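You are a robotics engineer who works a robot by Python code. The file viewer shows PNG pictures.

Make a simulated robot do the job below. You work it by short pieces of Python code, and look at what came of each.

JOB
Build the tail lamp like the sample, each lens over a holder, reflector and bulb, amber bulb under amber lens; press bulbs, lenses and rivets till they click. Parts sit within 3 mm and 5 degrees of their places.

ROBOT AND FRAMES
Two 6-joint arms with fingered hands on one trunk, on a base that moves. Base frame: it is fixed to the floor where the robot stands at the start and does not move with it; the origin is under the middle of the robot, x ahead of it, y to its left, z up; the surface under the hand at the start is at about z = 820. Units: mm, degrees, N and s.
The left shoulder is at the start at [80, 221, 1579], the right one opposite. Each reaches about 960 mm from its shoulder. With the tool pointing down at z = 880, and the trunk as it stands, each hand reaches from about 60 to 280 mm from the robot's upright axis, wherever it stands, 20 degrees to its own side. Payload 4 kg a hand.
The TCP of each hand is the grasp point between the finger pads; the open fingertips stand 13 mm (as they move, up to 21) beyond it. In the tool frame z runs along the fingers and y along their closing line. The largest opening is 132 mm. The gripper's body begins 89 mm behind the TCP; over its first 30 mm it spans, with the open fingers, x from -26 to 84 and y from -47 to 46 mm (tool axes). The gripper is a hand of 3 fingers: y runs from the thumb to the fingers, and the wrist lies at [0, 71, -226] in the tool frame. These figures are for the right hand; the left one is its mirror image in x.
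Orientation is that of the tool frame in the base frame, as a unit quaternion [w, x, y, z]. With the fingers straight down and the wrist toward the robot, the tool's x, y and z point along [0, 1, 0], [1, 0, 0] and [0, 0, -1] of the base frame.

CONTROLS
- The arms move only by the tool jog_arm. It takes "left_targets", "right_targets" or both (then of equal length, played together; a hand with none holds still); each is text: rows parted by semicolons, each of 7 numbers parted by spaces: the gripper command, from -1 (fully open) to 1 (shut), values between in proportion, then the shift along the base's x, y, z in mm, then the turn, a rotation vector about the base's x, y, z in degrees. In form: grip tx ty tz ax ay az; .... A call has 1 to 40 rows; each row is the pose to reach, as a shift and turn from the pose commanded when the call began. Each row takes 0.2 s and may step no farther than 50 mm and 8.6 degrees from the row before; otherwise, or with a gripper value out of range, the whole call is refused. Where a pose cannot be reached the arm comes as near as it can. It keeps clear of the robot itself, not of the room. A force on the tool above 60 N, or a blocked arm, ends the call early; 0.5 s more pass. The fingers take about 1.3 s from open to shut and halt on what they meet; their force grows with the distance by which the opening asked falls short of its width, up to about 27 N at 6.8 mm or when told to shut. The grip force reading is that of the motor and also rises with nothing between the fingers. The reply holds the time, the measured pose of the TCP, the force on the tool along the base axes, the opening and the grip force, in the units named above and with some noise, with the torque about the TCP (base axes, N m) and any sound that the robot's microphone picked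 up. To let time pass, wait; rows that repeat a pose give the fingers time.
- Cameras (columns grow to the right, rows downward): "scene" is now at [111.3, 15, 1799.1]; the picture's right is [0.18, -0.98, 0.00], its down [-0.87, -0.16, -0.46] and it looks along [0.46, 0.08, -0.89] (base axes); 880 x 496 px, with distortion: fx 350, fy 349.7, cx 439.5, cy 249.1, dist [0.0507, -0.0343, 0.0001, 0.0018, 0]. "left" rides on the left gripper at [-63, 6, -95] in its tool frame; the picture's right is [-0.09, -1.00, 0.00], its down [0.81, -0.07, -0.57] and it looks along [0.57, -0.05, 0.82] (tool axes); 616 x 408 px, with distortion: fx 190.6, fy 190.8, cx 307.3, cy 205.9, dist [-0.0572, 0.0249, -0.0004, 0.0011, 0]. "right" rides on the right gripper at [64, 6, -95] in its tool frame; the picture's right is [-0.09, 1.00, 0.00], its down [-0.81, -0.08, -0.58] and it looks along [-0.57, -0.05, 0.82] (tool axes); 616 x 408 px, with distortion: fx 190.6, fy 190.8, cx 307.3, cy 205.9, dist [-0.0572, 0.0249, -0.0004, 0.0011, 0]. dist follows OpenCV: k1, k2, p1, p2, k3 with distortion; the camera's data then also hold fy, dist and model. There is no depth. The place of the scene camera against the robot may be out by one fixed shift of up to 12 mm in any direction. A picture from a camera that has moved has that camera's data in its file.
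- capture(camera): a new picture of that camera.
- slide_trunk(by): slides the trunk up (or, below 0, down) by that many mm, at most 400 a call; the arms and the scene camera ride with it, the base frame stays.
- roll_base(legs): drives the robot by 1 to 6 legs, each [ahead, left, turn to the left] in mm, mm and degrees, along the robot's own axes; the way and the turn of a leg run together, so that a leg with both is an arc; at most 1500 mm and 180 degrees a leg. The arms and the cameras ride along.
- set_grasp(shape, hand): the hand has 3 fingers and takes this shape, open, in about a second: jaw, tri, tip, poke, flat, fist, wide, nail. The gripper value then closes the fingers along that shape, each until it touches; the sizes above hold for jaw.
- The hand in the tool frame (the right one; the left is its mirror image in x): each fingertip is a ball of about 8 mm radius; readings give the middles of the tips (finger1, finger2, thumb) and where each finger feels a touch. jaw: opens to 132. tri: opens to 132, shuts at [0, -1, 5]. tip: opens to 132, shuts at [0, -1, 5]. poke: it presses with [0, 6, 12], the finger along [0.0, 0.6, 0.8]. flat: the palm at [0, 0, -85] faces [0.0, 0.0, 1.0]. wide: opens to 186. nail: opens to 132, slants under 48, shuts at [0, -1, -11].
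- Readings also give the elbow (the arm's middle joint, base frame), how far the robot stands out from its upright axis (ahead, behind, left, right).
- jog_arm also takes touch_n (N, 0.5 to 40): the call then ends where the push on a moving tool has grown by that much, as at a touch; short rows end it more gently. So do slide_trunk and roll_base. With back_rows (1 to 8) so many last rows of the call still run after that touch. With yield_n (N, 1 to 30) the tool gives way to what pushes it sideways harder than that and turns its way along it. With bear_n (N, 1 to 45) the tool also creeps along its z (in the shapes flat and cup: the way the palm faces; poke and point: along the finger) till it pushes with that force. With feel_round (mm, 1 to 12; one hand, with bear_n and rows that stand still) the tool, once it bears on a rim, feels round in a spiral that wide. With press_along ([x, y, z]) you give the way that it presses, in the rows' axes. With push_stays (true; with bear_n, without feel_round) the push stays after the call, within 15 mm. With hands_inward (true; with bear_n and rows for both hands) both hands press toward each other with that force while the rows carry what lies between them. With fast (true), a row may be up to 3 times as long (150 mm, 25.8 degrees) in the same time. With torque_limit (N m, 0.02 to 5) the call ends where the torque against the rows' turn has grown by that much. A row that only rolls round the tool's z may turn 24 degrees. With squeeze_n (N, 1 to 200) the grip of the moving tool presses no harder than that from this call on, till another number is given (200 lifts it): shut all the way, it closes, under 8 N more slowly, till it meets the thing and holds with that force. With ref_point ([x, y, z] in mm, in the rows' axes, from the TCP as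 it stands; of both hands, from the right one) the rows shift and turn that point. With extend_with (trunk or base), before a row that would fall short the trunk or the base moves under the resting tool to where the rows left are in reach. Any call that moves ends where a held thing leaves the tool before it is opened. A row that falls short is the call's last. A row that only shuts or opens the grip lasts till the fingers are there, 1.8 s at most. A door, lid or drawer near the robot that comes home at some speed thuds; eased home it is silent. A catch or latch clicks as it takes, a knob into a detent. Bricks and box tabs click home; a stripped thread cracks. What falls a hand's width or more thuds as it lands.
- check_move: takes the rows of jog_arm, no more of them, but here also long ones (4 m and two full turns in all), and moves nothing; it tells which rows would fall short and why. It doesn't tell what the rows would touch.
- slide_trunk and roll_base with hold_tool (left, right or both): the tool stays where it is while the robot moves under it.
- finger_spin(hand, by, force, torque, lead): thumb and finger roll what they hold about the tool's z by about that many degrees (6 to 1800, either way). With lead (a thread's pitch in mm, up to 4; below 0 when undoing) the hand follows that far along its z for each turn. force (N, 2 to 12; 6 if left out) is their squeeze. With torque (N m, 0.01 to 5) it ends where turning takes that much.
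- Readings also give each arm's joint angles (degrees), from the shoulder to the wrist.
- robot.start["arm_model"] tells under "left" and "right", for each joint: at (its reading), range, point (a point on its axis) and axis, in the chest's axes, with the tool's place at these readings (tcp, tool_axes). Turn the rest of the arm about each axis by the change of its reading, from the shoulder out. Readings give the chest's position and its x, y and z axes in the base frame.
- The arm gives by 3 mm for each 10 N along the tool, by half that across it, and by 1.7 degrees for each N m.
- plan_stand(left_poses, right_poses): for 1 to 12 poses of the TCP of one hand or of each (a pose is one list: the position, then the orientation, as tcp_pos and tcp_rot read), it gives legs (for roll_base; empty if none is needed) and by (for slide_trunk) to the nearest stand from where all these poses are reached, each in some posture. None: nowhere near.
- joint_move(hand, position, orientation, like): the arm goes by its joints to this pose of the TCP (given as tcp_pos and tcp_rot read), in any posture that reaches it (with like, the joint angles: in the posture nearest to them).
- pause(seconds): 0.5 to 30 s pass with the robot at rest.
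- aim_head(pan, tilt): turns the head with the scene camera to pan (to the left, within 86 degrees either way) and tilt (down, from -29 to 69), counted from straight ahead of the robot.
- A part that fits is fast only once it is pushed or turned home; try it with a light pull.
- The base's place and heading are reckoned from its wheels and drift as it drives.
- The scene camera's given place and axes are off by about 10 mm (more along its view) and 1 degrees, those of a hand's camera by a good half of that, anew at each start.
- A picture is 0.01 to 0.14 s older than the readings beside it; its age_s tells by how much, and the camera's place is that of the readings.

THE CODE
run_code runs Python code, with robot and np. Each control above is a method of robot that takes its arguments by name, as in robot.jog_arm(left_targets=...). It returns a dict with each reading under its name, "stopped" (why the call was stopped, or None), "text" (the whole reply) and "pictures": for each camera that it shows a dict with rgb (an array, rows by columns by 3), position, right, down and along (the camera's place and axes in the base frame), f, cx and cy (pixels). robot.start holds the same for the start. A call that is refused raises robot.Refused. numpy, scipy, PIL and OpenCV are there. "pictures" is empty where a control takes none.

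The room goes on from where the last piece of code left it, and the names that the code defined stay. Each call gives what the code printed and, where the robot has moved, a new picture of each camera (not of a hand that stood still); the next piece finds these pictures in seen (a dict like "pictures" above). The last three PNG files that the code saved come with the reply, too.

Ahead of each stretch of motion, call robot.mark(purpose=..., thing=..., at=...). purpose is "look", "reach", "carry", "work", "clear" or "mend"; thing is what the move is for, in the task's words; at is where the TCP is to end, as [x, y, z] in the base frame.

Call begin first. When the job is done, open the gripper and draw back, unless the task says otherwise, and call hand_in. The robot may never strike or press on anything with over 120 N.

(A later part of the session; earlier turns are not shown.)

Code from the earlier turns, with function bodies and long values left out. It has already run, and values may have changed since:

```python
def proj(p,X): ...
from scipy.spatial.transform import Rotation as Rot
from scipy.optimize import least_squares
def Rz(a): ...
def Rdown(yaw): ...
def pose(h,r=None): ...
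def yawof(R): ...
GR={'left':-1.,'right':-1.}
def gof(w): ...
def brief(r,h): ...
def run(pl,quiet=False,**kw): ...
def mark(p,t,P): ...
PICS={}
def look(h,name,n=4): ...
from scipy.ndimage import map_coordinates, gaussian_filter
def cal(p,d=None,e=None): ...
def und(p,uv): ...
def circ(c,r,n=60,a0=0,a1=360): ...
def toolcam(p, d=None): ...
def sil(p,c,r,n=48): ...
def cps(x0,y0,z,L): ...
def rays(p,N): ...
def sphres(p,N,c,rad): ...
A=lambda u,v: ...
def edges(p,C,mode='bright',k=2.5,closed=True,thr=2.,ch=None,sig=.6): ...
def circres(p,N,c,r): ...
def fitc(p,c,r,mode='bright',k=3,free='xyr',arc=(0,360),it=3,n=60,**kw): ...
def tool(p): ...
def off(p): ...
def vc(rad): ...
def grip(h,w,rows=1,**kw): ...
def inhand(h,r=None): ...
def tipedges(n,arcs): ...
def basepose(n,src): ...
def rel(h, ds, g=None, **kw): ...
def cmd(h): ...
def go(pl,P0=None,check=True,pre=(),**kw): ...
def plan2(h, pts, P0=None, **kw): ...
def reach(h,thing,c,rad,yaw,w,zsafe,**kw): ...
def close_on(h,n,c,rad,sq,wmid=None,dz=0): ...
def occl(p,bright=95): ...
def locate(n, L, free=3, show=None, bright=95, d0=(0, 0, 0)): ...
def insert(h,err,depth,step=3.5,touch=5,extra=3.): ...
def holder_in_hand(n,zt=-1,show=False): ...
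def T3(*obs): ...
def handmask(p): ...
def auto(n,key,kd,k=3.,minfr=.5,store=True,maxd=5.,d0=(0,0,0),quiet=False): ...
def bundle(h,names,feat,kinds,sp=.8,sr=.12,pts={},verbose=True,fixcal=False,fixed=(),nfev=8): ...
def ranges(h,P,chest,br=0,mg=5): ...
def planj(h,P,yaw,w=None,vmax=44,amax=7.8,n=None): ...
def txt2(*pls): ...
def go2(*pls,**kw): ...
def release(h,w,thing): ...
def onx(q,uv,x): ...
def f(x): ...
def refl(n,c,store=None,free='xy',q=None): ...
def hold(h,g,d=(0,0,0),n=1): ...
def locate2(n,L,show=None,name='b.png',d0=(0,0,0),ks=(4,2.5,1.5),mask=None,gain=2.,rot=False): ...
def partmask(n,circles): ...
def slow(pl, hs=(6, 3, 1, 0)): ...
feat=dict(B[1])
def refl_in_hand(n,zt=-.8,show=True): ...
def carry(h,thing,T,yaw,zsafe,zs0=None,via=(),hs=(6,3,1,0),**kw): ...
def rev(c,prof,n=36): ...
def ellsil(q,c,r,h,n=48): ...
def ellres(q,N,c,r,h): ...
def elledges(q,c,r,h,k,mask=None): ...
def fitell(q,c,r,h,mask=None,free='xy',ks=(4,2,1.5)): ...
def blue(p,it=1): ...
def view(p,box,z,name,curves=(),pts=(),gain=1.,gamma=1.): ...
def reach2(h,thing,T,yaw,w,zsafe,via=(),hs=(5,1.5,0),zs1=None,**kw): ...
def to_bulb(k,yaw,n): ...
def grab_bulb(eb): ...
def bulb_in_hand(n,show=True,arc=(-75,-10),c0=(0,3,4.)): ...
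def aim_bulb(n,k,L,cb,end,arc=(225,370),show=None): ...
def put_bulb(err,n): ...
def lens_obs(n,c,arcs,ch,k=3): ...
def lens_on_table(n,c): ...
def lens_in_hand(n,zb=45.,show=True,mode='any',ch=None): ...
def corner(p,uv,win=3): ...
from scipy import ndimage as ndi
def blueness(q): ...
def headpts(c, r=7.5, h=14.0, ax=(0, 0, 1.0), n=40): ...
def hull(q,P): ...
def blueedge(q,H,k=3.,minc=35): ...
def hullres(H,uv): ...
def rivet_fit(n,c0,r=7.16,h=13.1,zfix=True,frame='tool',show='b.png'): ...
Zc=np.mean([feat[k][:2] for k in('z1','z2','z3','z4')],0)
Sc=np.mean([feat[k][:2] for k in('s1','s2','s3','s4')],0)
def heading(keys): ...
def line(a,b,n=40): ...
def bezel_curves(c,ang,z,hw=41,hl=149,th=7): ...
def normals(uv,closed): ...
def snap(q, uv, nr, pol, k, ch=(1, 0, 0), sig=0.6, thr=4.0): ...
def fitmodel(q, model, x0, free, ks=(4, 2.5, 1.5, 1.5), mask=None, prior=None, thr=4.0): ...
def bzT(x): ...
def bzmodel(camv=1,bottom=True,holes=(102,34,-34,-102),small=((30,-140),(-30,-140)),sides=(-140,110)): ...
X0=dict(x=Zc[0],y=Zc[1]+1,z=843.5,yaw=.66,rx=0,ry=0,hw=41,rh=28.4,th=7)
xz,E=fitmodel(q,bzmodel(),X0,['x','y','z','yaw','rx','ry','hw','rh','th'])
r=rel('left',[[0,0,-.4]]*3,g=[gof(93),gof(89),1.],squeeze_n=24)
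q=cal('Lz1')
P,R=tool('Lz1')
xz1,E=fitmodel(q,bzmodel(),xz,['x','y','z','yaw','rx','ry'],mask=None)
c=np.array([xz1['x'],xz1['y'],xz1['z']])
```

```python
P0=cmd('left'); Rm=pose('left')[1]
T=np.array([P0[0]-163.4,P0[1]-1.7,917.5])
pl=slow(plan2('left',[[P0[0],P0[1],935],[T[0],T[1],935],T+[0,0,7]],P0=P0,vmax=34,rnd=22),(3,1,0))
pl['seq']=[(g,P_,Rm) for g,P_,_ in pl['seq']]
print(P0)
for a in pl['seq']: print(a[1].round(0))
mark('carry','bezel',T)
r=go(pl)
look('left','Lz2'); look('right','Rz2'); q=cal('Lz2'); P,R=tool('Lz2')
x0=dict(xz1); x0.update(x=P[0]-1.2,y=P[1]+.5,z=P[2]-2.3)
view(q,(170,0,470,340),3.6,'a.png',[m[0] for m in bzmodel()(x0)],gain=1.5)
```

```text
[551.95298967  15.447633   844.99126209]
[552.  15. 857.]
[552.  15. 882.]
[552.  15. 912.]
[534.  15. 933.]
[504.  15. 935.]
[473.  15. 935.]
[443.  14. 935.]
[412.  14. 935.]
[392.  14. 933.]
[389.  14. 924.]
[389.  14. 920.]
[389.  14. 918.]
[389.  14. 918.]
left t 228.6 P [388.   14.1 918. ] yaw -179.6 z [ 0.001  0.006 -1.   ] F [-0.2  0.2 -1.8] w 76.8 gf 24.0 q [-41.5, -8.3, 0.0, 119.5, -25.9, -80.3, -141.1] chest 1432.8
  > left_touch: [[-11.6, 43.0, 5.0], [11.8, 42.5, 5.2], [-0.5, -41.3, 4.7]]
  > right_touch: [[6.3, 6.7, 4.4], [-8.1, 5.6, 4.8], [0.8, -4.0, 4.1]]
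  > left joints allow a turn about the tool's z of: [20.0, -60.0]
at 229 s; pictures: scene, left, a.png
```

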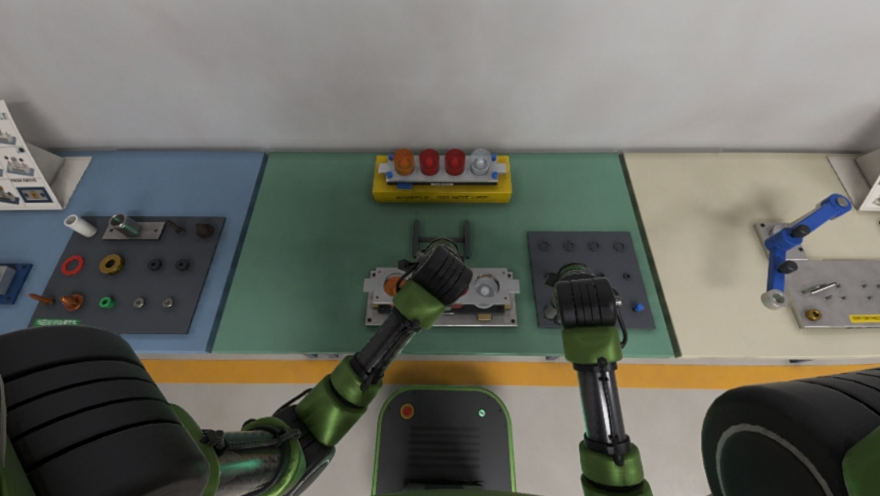

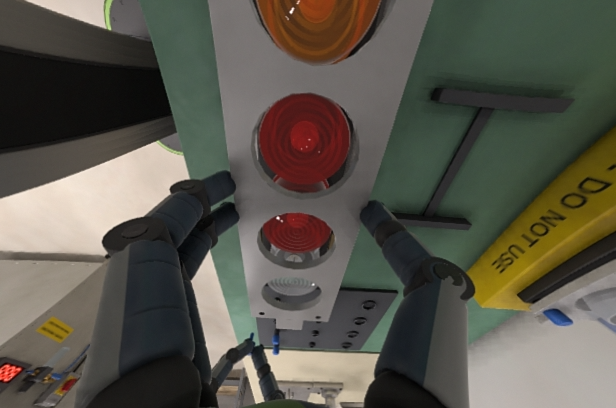

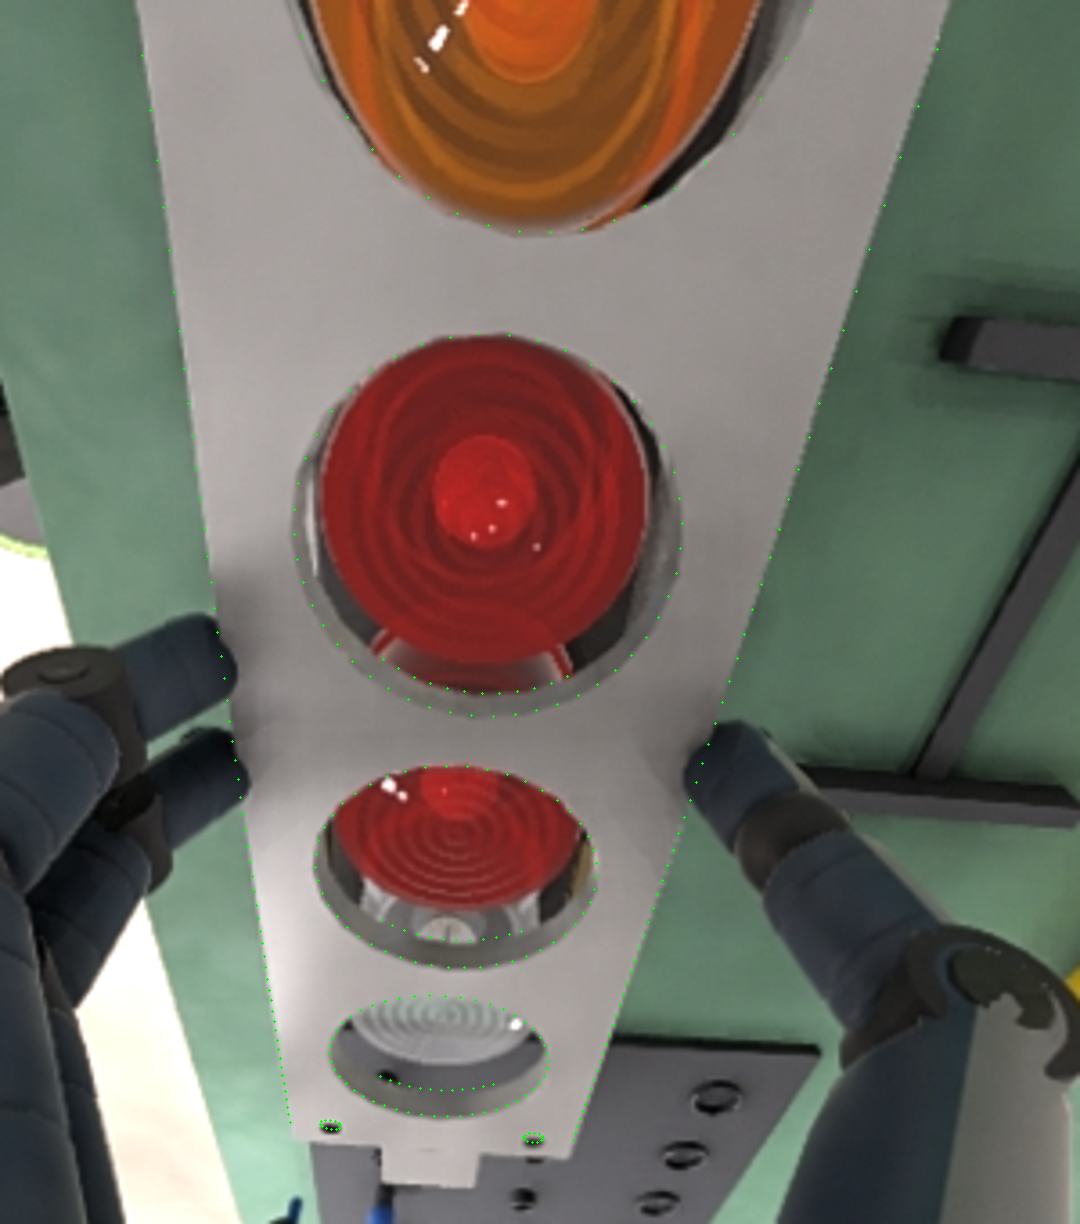

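```python
def handmask_l(q):
    im=q['rgb'].astype(int); m=((im[...,2]-im[...,0])>6)&((im[...,2]-im[...,1])>2); return ndi.binary_dilation(ndi.binary_opening(m,iterations=1),iterations=3)
hm=handmask_l(q)
mk=lambda: bzmodel(bottom=False)
xb,E=fitmodel(q,mk(),x0,['x','y','z','yaw','rx','ry'],mask=hm,ks=(2,1.5,1.2))
def lensmodel(arcs,chs):
    def model(x):
        T=bzT(x); L=[]
        for (v,a0,a1),ch in zip(arcs,chs):
            c=np.array([0,v,0.]); n=int((a1-a0)/4)
            L.append((T(circ(c,x['r'],n,a0,a1)),T(circ(c,x['r']-1,n,a0,a1)),'L%d'%v,ch))
        return L
    return model
arcs=[(102,185,235),(102,305,355),(34,165,375),(-34,195,345),(-102,215,325)]
chs=[(1,0,0),(1,0,0),(1,-.5,0),(1,-.5,0),(1,0,0)]
xl0=dict(x=xb['x'],y=xb['y'],z=xb['z']-14,yaw=xb['yaw'],rx=-1.05,ry=0.,r=27.6)
xl,E2=fitmodel(q,lensmodel(arcs,chs),xl0,['x','y','z','yaw','r'],ks=(4,2.5,1.5,1.2))
xl2,E2=fitmodel(q,lensmodel(arcs,chs),xl,['x','y','z','yaw','r','rx'],ks=(1.5,1.2))
view(q,(230,0,400,320),4,'a.png',[m[0] for m in lensmodel(arcs,chs)(xl)],E+E2,gain=1.5)
print(P,yawof(R))
qr=cal('Rz2'); view(qr,(220,190,420,390),5.5,'b.png',gain=1.5)
```

```text
{'x': 386.55, 'y': 14.22, 'z': 915.64, 'yaw': 0.48, 'rx': -1.4, 'ry': -0.44} in 0.94 270
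    [('side-1', 46, -0.05), ('side1', 52, 0.04), ('h102', 12, -0.16), ('h34', 47, -0.29), ('h-34', 47, -0.03), ('h-102', 42, 0.01), ('k30,-140', 12, 0.23), ('k-30,-140', 12, 0.19)]
{'x': 385.79, 'y': 14.99, 'z': 900.79, 'yaw': 0.48, 'r': 27.23} in 0.93 111
    [('L102', 0, None), ('L102', 6, 0.69), ('L34', 50, -0.03), ('L-34', 28, -0.31), ('L-102', 27, 0.16)]
{'x': 385.83, 'y': 14.46, 'z': 898.62, 'yaw': 0.6, 'r': 27.88, 'rx': -1.78} in 0.92 129
    [('L102', 9, -0.04), ('L102', 10, 0.1), ('L34', 52, -0.02), ('L-34', 31, -0.09), ('L-102', 27, 0.08)]
[387.90632802  13.85178897 918.02768638] -179.63650477225545
at 229 s; pictures: a.png, b.png
```

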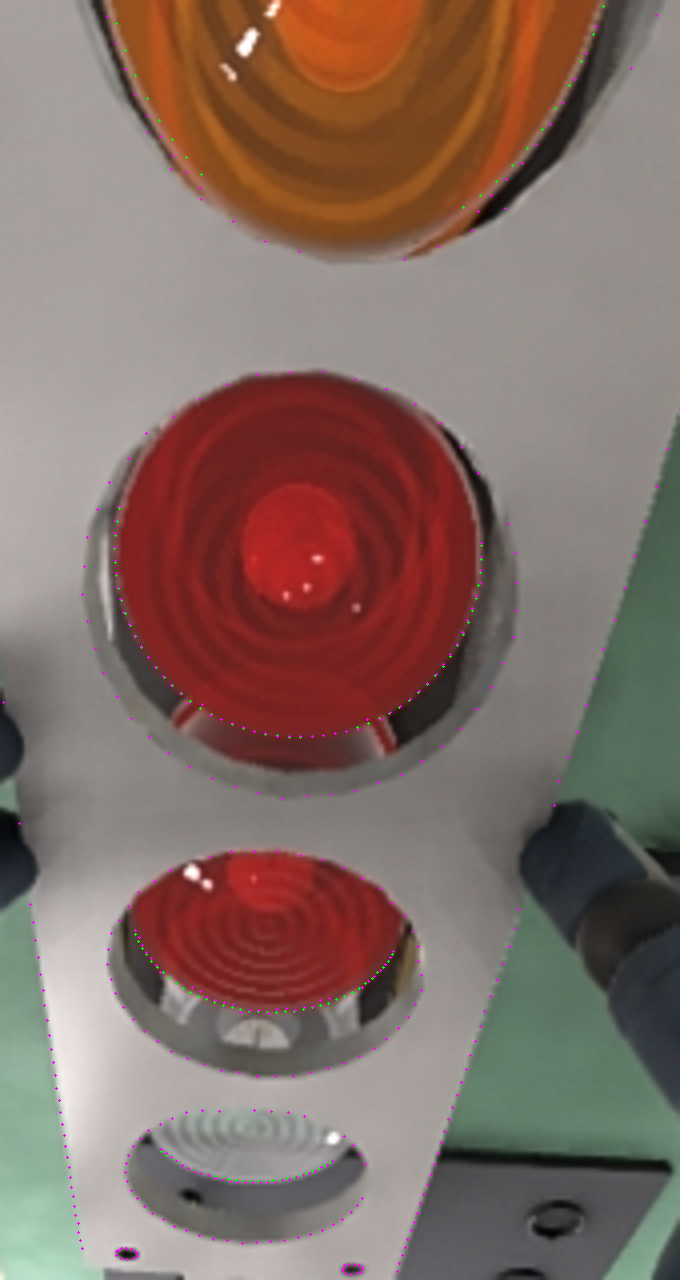

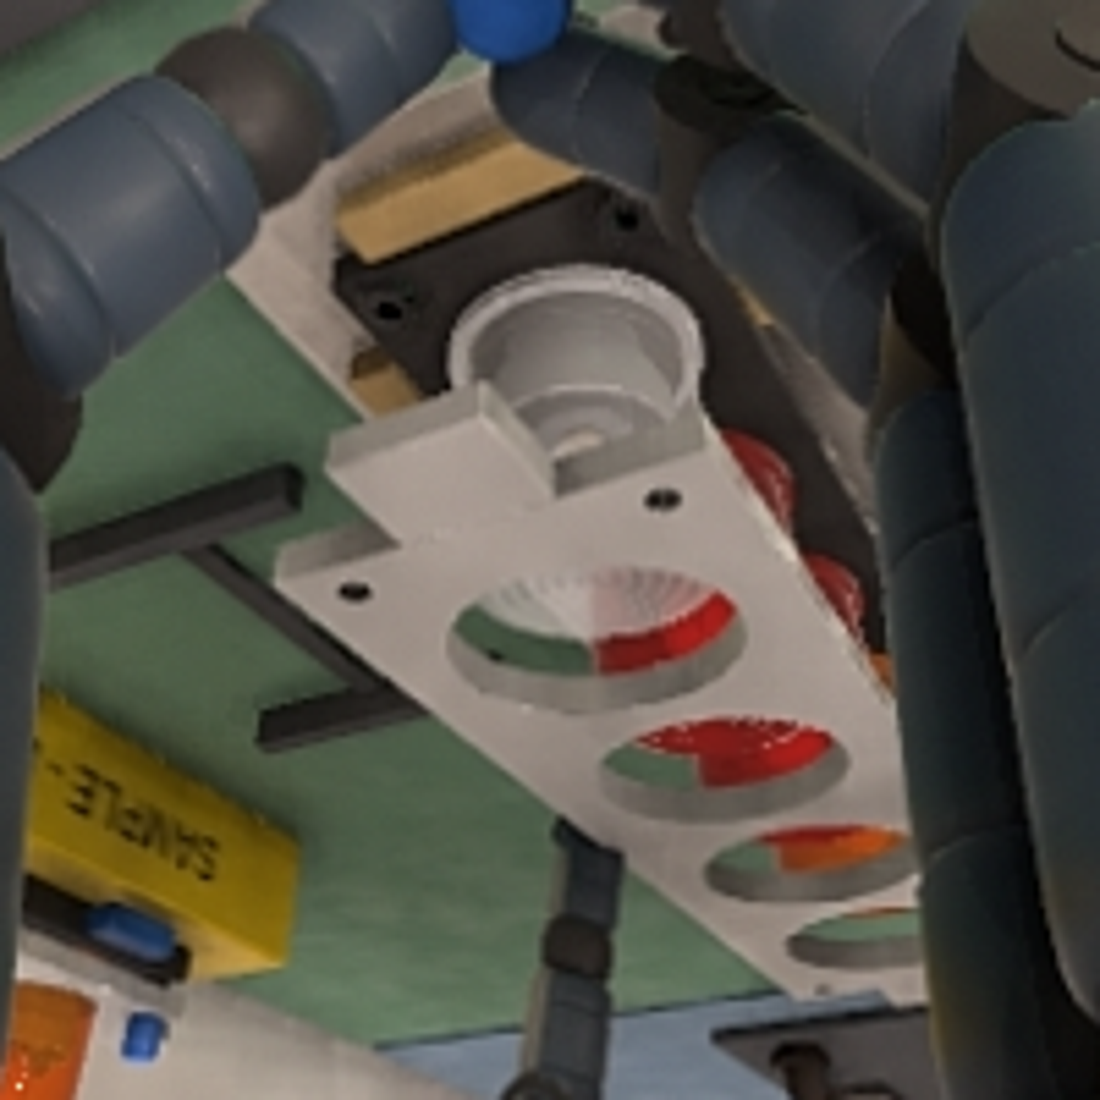

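```python
zs=[.5,2,3.5,5,6.5,8,10.5,14.5,19.5,24.5,29.5,34.5,39.5,44.5,49.5,53.5,56,57.5,59,60.5,62]
mark('carry','bezel',[387.8,14.5,859.5])
r=rel('left',[[-0.8,0.6,-z] for z in zs],touch_n=2.5)
print(r['left_wrist_torque'],cmd('left'))
look('left','Lz3'); look('right','Rz3'); q=cal('Lz3'); P,R=tool('Lz3')
x0=dict(xb); x0.update(x=P[0]-1.3,y=P[1]+.4,z=P[2]-2.3)
view(q,(170,0,470,340),3.6,'a.png',[m[0] for m in bzmodel()(x0)],gain=1.5)
qr=cal('Rz3'); view(qr,(220,190,420,390),5.5,'b.png',gain=1.5)
```

```text
left t 233.3 P [388.2  14.9 860.3] yaw -179.6 z [-0.001  0.004 -1.   ] F [-0.4  0.1  0. ] w 76.8 gf 23.8 q [-41.4, -10.0, 0.0, 111.1, -27.0, -71.3, -136.6] chest 1432.7
  > left_touch: [[-12.6, 43.1, 5.0], [11.1, 43.5, 4.3], [0.9, -40.7, 3.7]]
  > right_touch: [[7.6, 6.8, 4.1], [-7.2, 6.0, 4.7], [0.0, -3.8, 4.1]]
  > left joints allow a turn about the tool's z of: [20.0, -70.0]
  > stopped in row 21 (left hand): the force on the tool changed by as much as was asked; the commanded pose now lies on the row's line, as far along as the tool got
  STOPPED stopped in row 21 (left hand): the force on the tool changed by as much as was asked; the commanded pose now lies on the row's line, as far along as the tool got
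[0.0, 0.05, -0.03] [387.32576554  13.97541672 858.45672906]
at 233 s; pictures: scene, left, a.png, b.png
```

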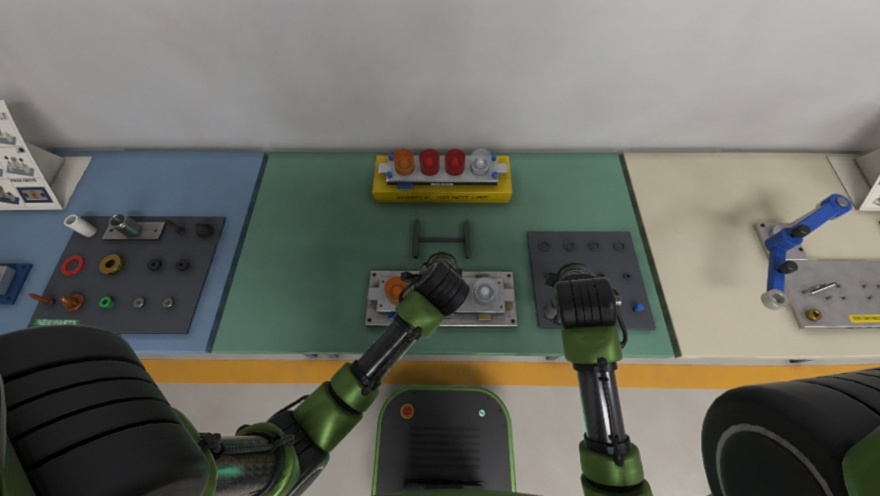

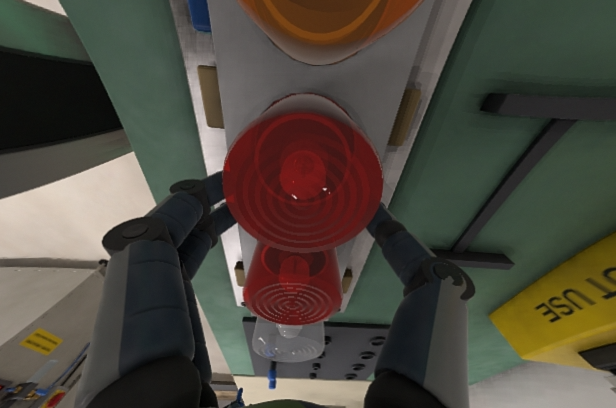

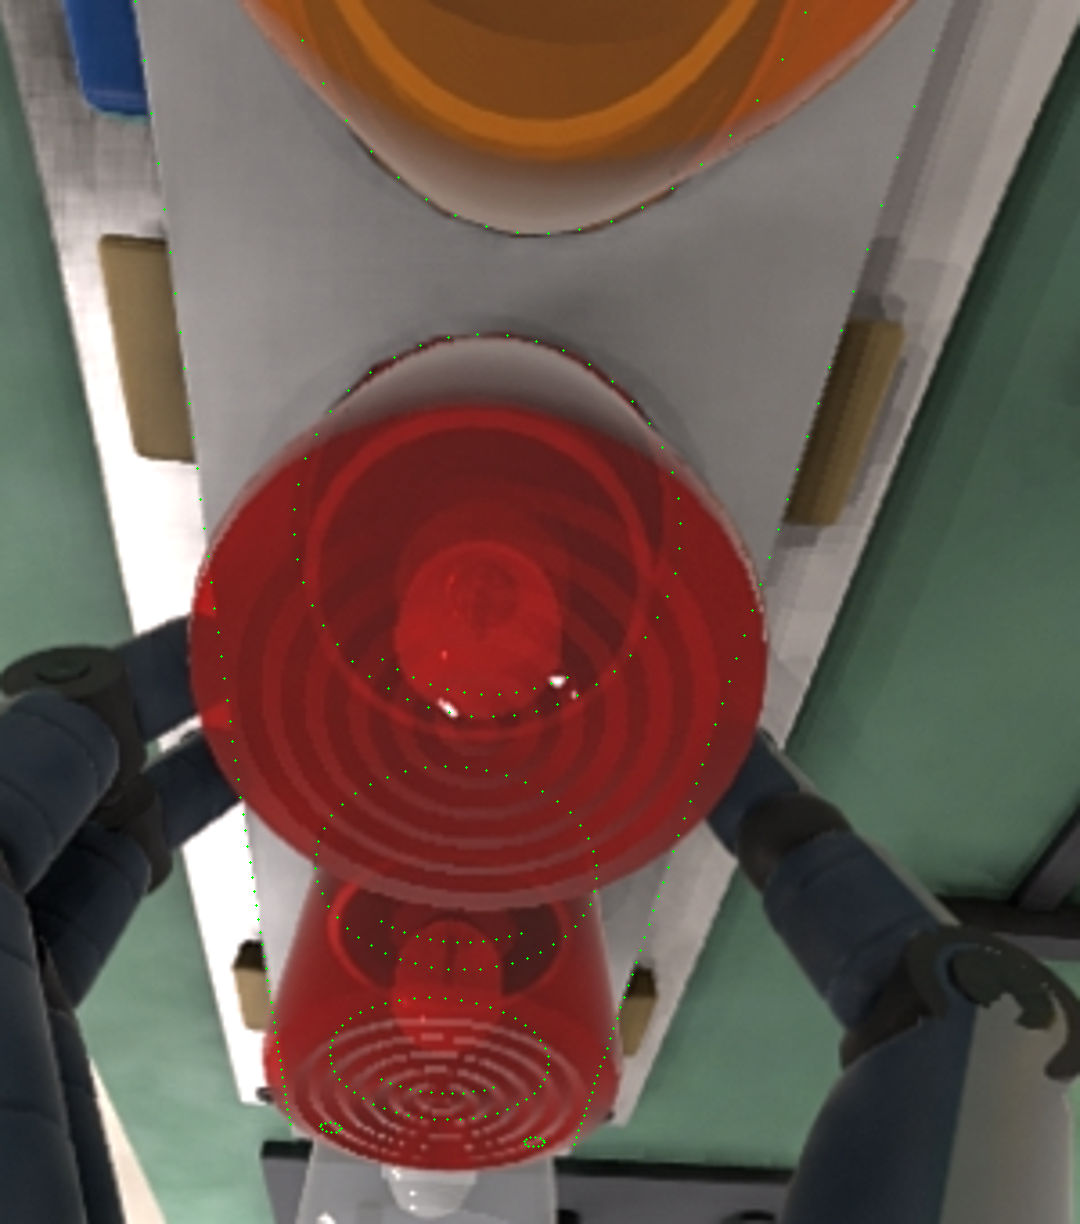

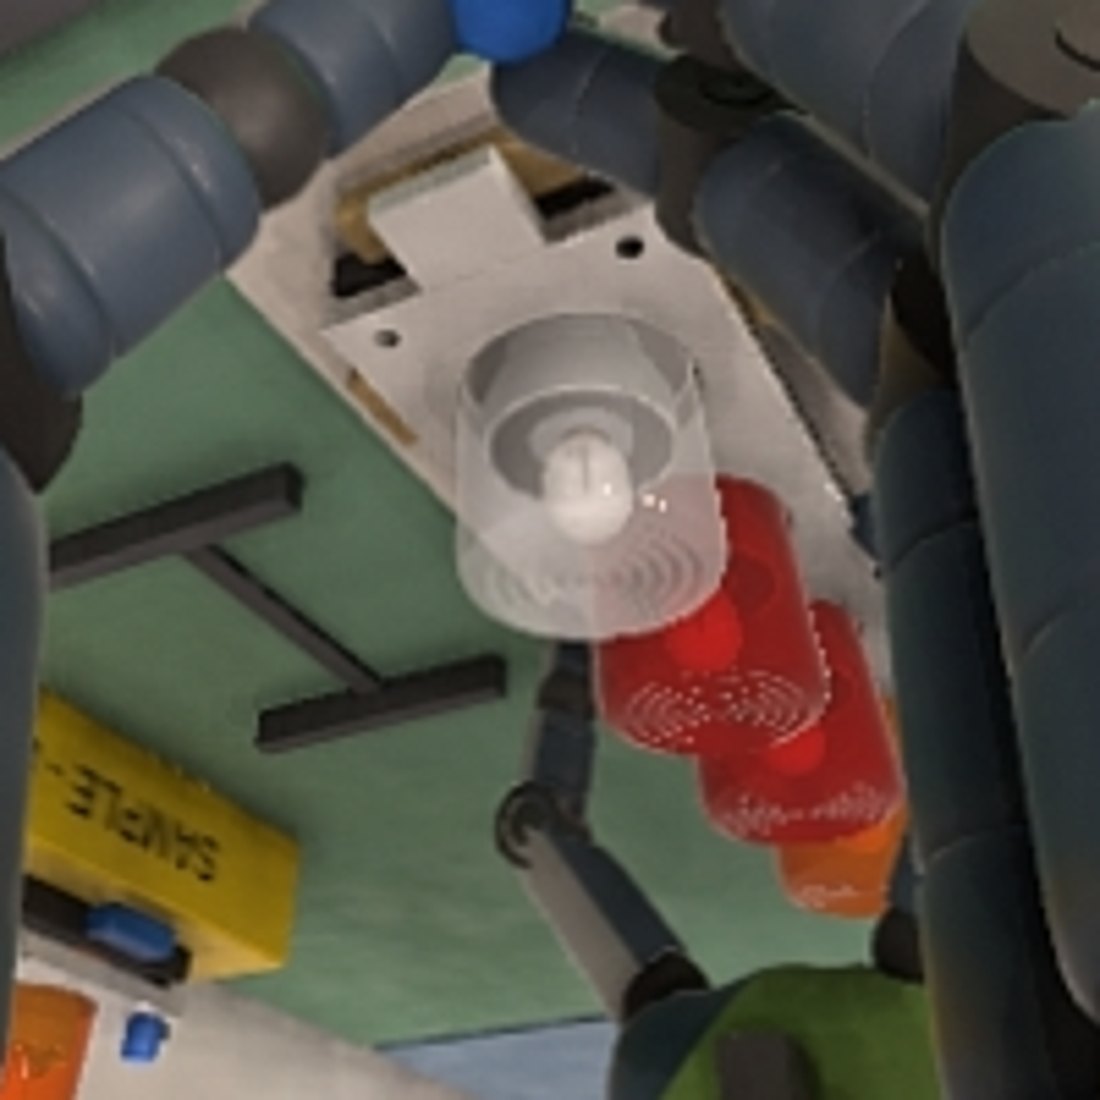

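```python
qa=cal('Rz2'); qb=dict(qa); qb['rgb']=PICS['Rz3']['rgb']
print(tool('Rz2')[0],tool('Rz3')[0],tool('Rr2d')[0])
for k in('o1','o2'):
    c,r_,uv,e,fr=fitc(qa,np.r_[feat[k][:2],850.45],2.93,'dark',k=2.5,free='xy',n=24)
    for z in (858.4,857.6):
        c2,r2_,uv2,e2,fr2=fitc(qb,np.r_[c[:2],z],2.95,'dark',k=2.,free='xy',n=24); print(k,c.round(2),fr,c2.round(2),fr2,(c2-c).round(2))
xb3,E=fitmodel(q,bzmodel(bottom=False,holes=(),small=()),x0,['x','yaw'],mask=handmask_l(q)|(q['rgb'][...,0].astype(int)-q['rgb'][...,1]>30),ks=(2,1.5))
```

```text
[ 340.92336324 -224.25408766  925.28874808] [ 340.93992644 -224.1704374   925.17663948] [ 340.7863294  -224.10232836  925.38222057]
o1 [ 357.38 -125.11  850.45] 0.79 [ 358.37 -124.62  858.4 ] 1.0 [0.99 0.49 7.95]
o1 [ 357.38 -125.11  850.45] 0.79 [ 358.62 -123.87  857.6 ] 1.0 [1.23 1.24 7.15]
o2 [ 418.47 -124.31  850.45] 1.0 [ 418.52 -123.95  858.4 ] 1.0 [0.05 0.35 7.95]
o2 [ 418.47 -124.31  850.45] 1.0 [ 419.07 -123.2   857.6 ] 1.0 [0.59 1.11 7.15]
{'x': 385.33, 'yaw': 0.34} in 0.92 37
    [('side-1', 15, 0.22), ('side1', 22, 0.03)]
at 233 s; pictures: none, as the robot has not moved
```

```python
Pr,Rr=tool('Rz2'); top=Pr+Rr@[.42,3.4,.94]; print(top)
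q2=cal('Lz2'); u,v=proj(q2,top[None])[0]
def rivpts(top,ax=(0,0,1.),L=26.,rs=2.6):
    ax=np.array(ax,float); ax/=np.linalg.norm(ax)
    return [headpts(top,7.3,13.5,ax,16),circ(top-ax*L,rs,10)]
view(q2,(int(u)-22,int(v)-28,int(u)+38,int(v)+22),18,'a.png',rivpts(top),gain=1.6)
q3=cal('Lz3'); u,v=proj(q3,top[None])[0]; print(u,v)
view(q3,(int(u)-22,int(v)-40,int(u)+48,int(v)+10),16,'b.png',rivpts(top),gain=1.6)
for ch in (1432,1480,1530):
    print(ch,'o1 R',ranges('right',[358,-126,890],ch),'o2 L',ranges('left',[418,-126,875],ch),ranges('left',[418,-126,900],ch),'r1 L',ranges('left',[364,-255,857],ch),ranges('left',[364,-255,900],ch))
    print('   o3 R',ranges('right',[355.6,153.7,875],ch),ranges('right',[355.6,153.7,900],ch),'o4 R',ranges('right',[415,154.3,875],ch),ranges('right',[415,154.3,900],ch),ranges('right',[415,154.3,945],ch))
```

```text
[ 337.62107517 -223.36416508  924.32805492]
235.13847527159626 416.31371102632306
1432 o1 R [[115, 185]] o2 L [[-255, -240], [-215, -125]] [[-255, -240], [-210, -130]] r1 L [[-255, -250], [-225, -110]] [[-255, -250], [-225, -130]]
   o3 R [[135, 220]] [[140, 220]] o4 R [[125, 215]] [[130, 215]] [[140, 215]]
1480 o1 R [[105, 190]] o2 L [[-255, -235], [-215, -110]] [[-255, -240], [-215, -115]] r1 L [[-255, -250], [-230, -115]] [[-255, -250], [-225, -105]]
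   o3 R [[120, 220]] [[130, 220]] o4 R [[105, 215]] [[115, 215]] [[130, 215]]
1530 o1 R [[90, 190]] o2 L [[-255, -235], [-215, -80]] [[-255, -235], [-215, -100]] r1 L [[-255, -250], [-230, -145]] [[-255, -250], [-230, -120]]
   o3 R [[100, 225]] [[110, 220]] o4 R [[85, 220]] [[90, 215]] [[115, 215]]
at 233 s; pictures: a.png, b.png
```

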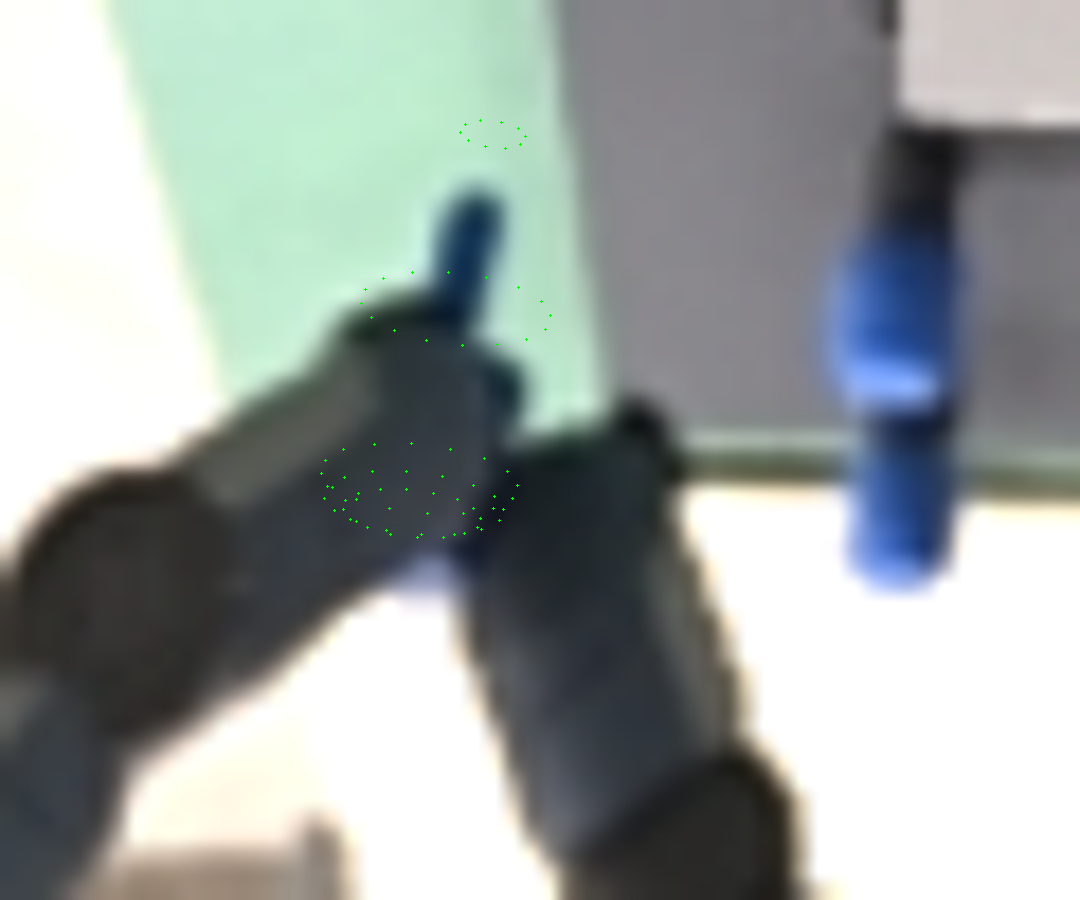

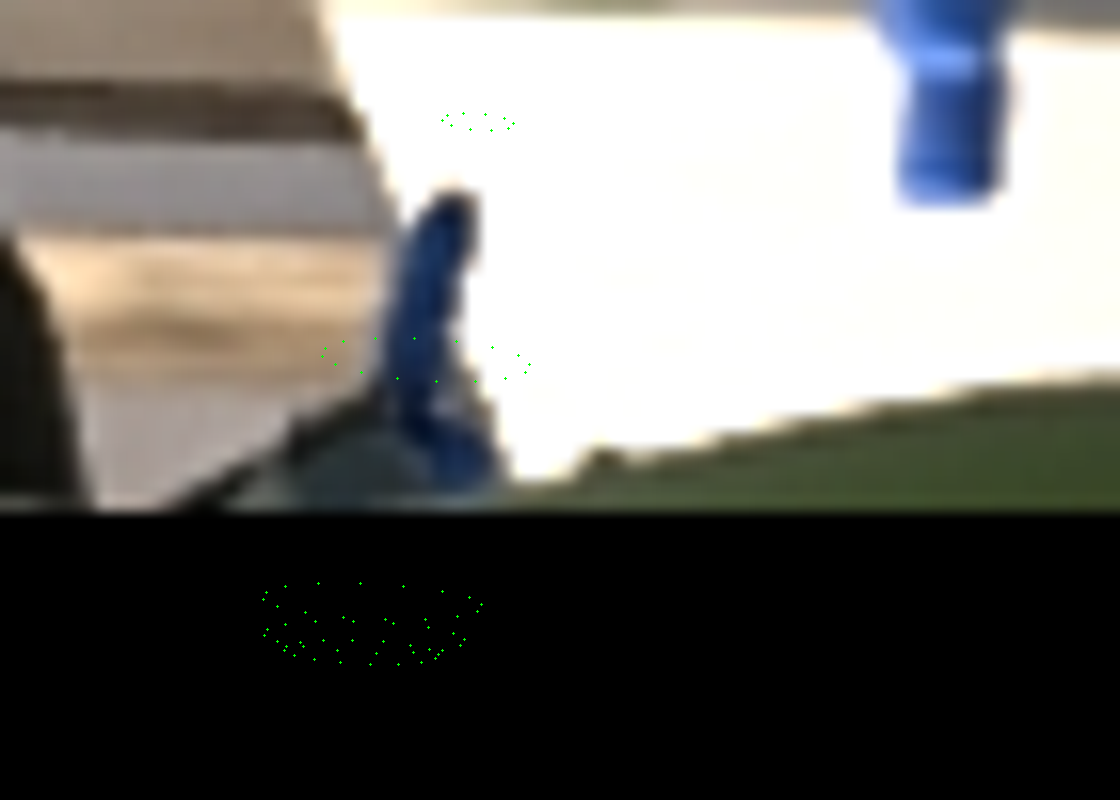

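```python
release('left',98,'bezel')
P0=cmd('left')
pl=plan2('left',[[P0[0],P0[1],945],[365,50,945]],P0=P0,yaw=-180,w=60,gspan=(.65,1),rnd=18,n=8)
yr=163; T=np.r_[feat['o1'][:2],892.]-np.r_[(Rdown(yr)@[.4,3.4,0])[:2],0]-[.5,.3,0]
P0r=cmd('right')
pr=slow(plan2('right',[[T[0]-3,T[1]-14,912],T+[0,0,8]],P0=P0r,yaw=yr,n=6),(4,1.5,0))
pr['seq']=[(GR['right'],P0r,pose('right')[1])]*2+pr['seq']
for a in pl['seq']: print(a[1].round(0),round(yawof(a[2])),round(a[0],2))
for a in pr['seq']: print(a[1].round(0),round(yawof(a[2])),round(a[0],2))
mark('carry','rivet',T)
r=go2(pl,pr)
look('left','Lv1'); look('right','Rv1')
q=cal('Rv1'); P,R=tool('Rv1'); print(P)
XB=dict(x=Sc[0]+.2,y=Sc[1]+.2,z=858.4,yaw=.55,rx=0,ry=0,hw=41.9,rh=28.5,th=8)
view(q,(190,70,410,290),5,'a.png',bezel_curves([XB['x'],XB['y']],XB['yaw'],858.4,41.9,150,8),gain=1.4)
```

```text
left t 234.5 P [388.   15.4 860.3] yaw -179.6 z [ 0.001  0.006 -1.   ] F [ 0.3 -0.8 -0.7] w 96.8 gf 0.0 q [-41.4, -10.1, 0.0, 111.2, -27.1, -71.1, -136.5] chest 1432.8
  > left_mean force: [-0.14, 0.0, -0.27]
  > right_mean force: [-0.02, 0.29, 0.14]
  > right_touch: [[6.9, 7.8, 3.9], [-7.1, 6.0, 4.9], [0.6, -3.4, 4.2]]
  > left joints allow a turn about the tool's z of: [20.0, -70.0]
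[387.  14. 866.] -180 -0.48
[387.  14. 882.] -180 -0.48
[387.  14. 902.] -180 -0.48
[387.  14. 921.] -180 -0.48
[385.  18. 940.] -180 -0.44
[375.  33. 945.] -180 -0.17
[368.  44. 945.] -180 0.0
[365.  50. 945.] -180 0.09
[ 340. -225.  925.] 158 1.0
[ 340. -225.  925.] 158 1.0
[ 342. -215.  923.] 158 1.0
[ 346. -196.  920.] 159 1.0
[ 351. -172.  917.] 161 1.0
[ 357. -148.  912.] 162 1.0
[ 360. -134.  905.] 163 1.0
[ 361. -128.  900.] 163 1.0
[ 361. -128.  896.] 163 1.0
[ 361. -128.  894.] 163 1.0
[ 361. -128.  892.] 163 1.0
left t 237.1 P [363.6  49.6 945.5] yaw 179.8 z [ 0.001 -0.004 -1.   ] F [-0.7 -0.4  0.8] w 60.0 gf 0.1 q [-38.7, -13.9, 0.0, 129.1, -23.7, -82.3, -145.3] chest 1432.8
  > right_touch: [[7.0, 6.8, 3.2], [-6.0, 5.5, 5.4], [0.7, -4.1, 4.1]]
  > left joints allow a turn about the tool's z of: [20.0, -50.0]
  > right joints allow a turn about the tool's z of: [60.0, -30.0]
right t 237.1 P [ 361.7 -127.9  892.3] yaw 163.1 z [ 0.001  0.003 -1.   ] F [ 0.5  0.1 -0.5] w 4.9 gf 11.4 q [-27.8, -21.2, 0.0, 125.6, -27.7, -75.3, -135.0] chest 1432.8
  > right_touch: [[7.0, 6.8, 3.2], [-6.0, 5.5, 5.4], [0.7, -4.1, 4.1]]
  > left joints allow a turn about the tool's z of: [20.0, -50.0]
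  > right joints allow a turn about the tool's z of: [60.0, -30.0]
[ 361.61406301 -126.82368447  891.69212449]
at 237 s; pictures: scene, right, left, a.png
```

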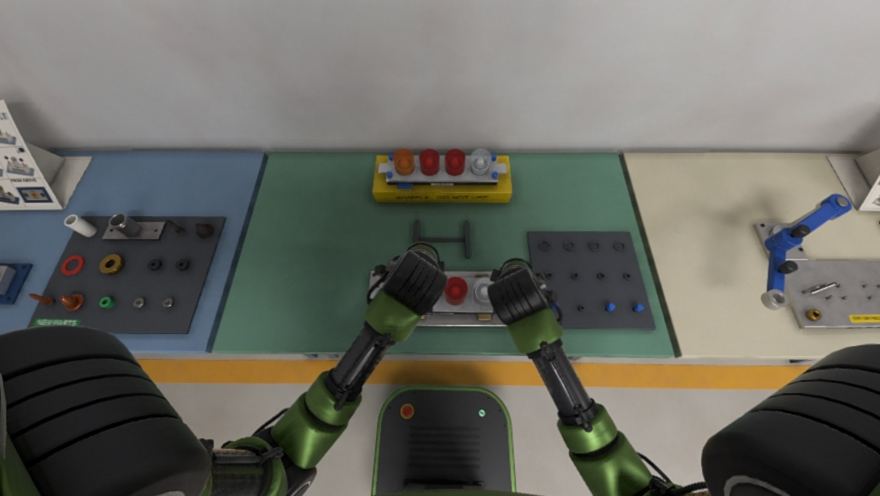

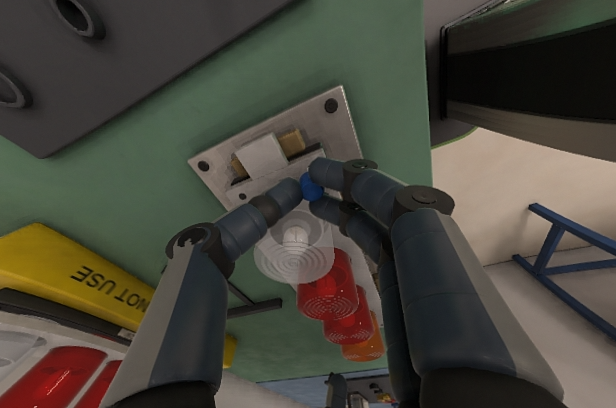

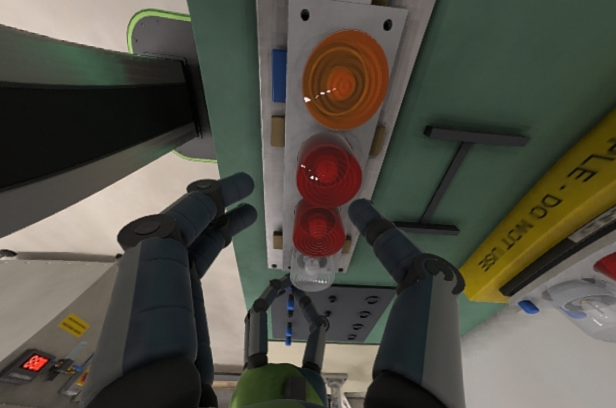

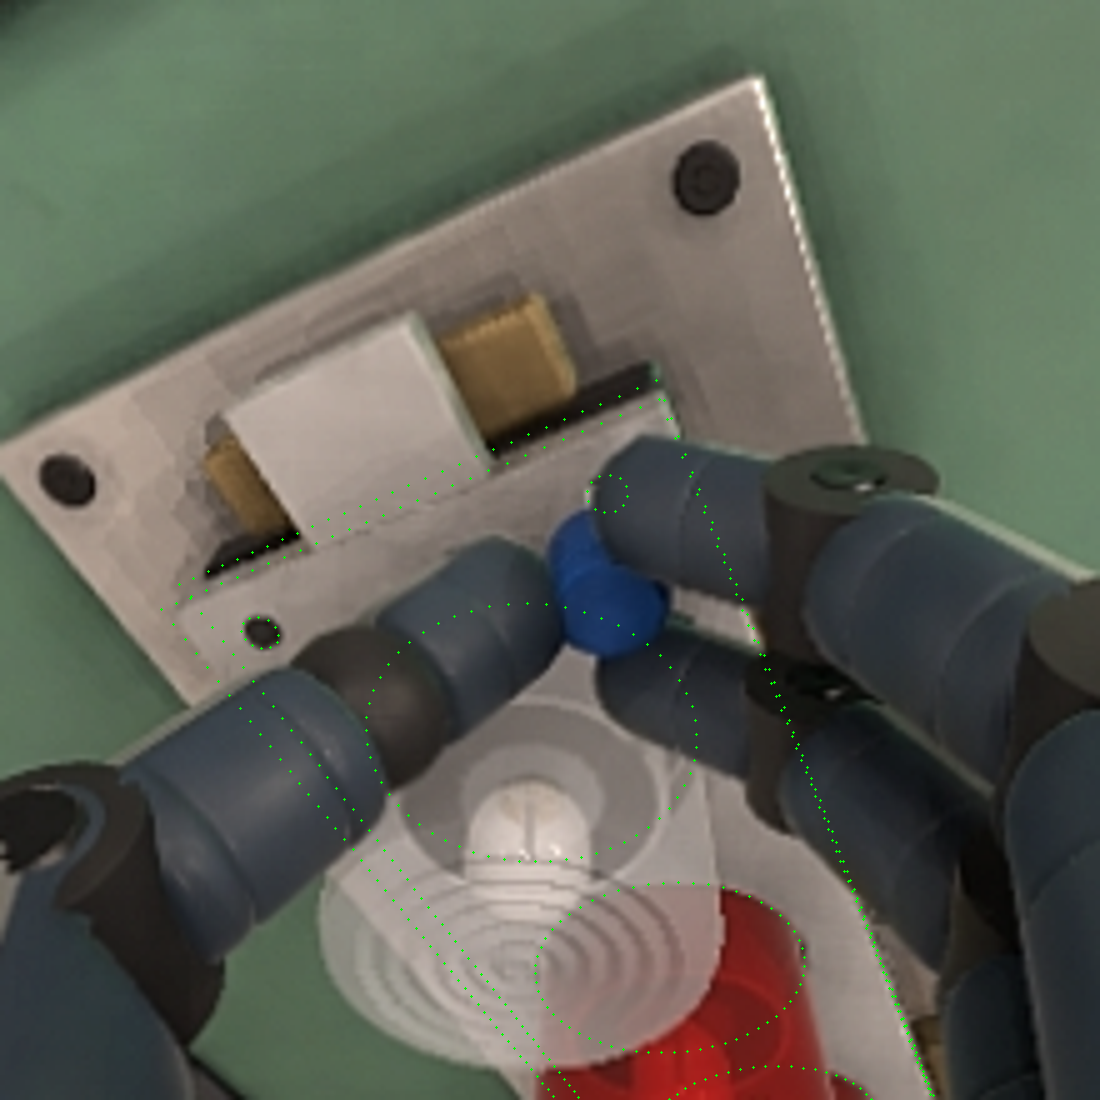

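```python
c2,_,uv,e,fr=fitc(q,np.r_[feat['o2'][:2],858.4],2.95,'dark',k=2.5,free='xy',n=24); print('k2',c2.round(2),e,fr)
x=rivet_fit('Rv1',[0.4,3.4,1.0],show=None)
tip=P+R@(x+[0,0,26.5]); k1=c2+Rz(.55)@[-60,0,0]; print('tip',tip.round(2),'k1',k1.round(2),'err',(tip-k1).round(2))
ql=cal('Lv1'); u,v=proj(ql,k1[None])[0]
view(ql,(int(u)-25,int(v)-22,int(u)+55,int(v)+38),14,'a.png',[circ(k1,2.95,10),circ(c2,2.95,10),circ(tip,2.4,10),circ(tip+[0,0,13],2.4,10)],gain=1.8)
view(ql,(int(u)-15,int(v)-12,int(u)+15,int(v)+28),24,'b.png',gain=2.)
```

```text
k2 [ 417.59 -125.77  858.4 ] 0.11 1.0
Rv1 rivet top [0.56 2.98 0.97] sd 0.5 44
tip [ 358.59 -126.35  864.22] k1 [ 357.59 -126.34  858.4 ] err [ 1.   -0.    5.82]
at 237 s; pictures: a.png, b.png
```

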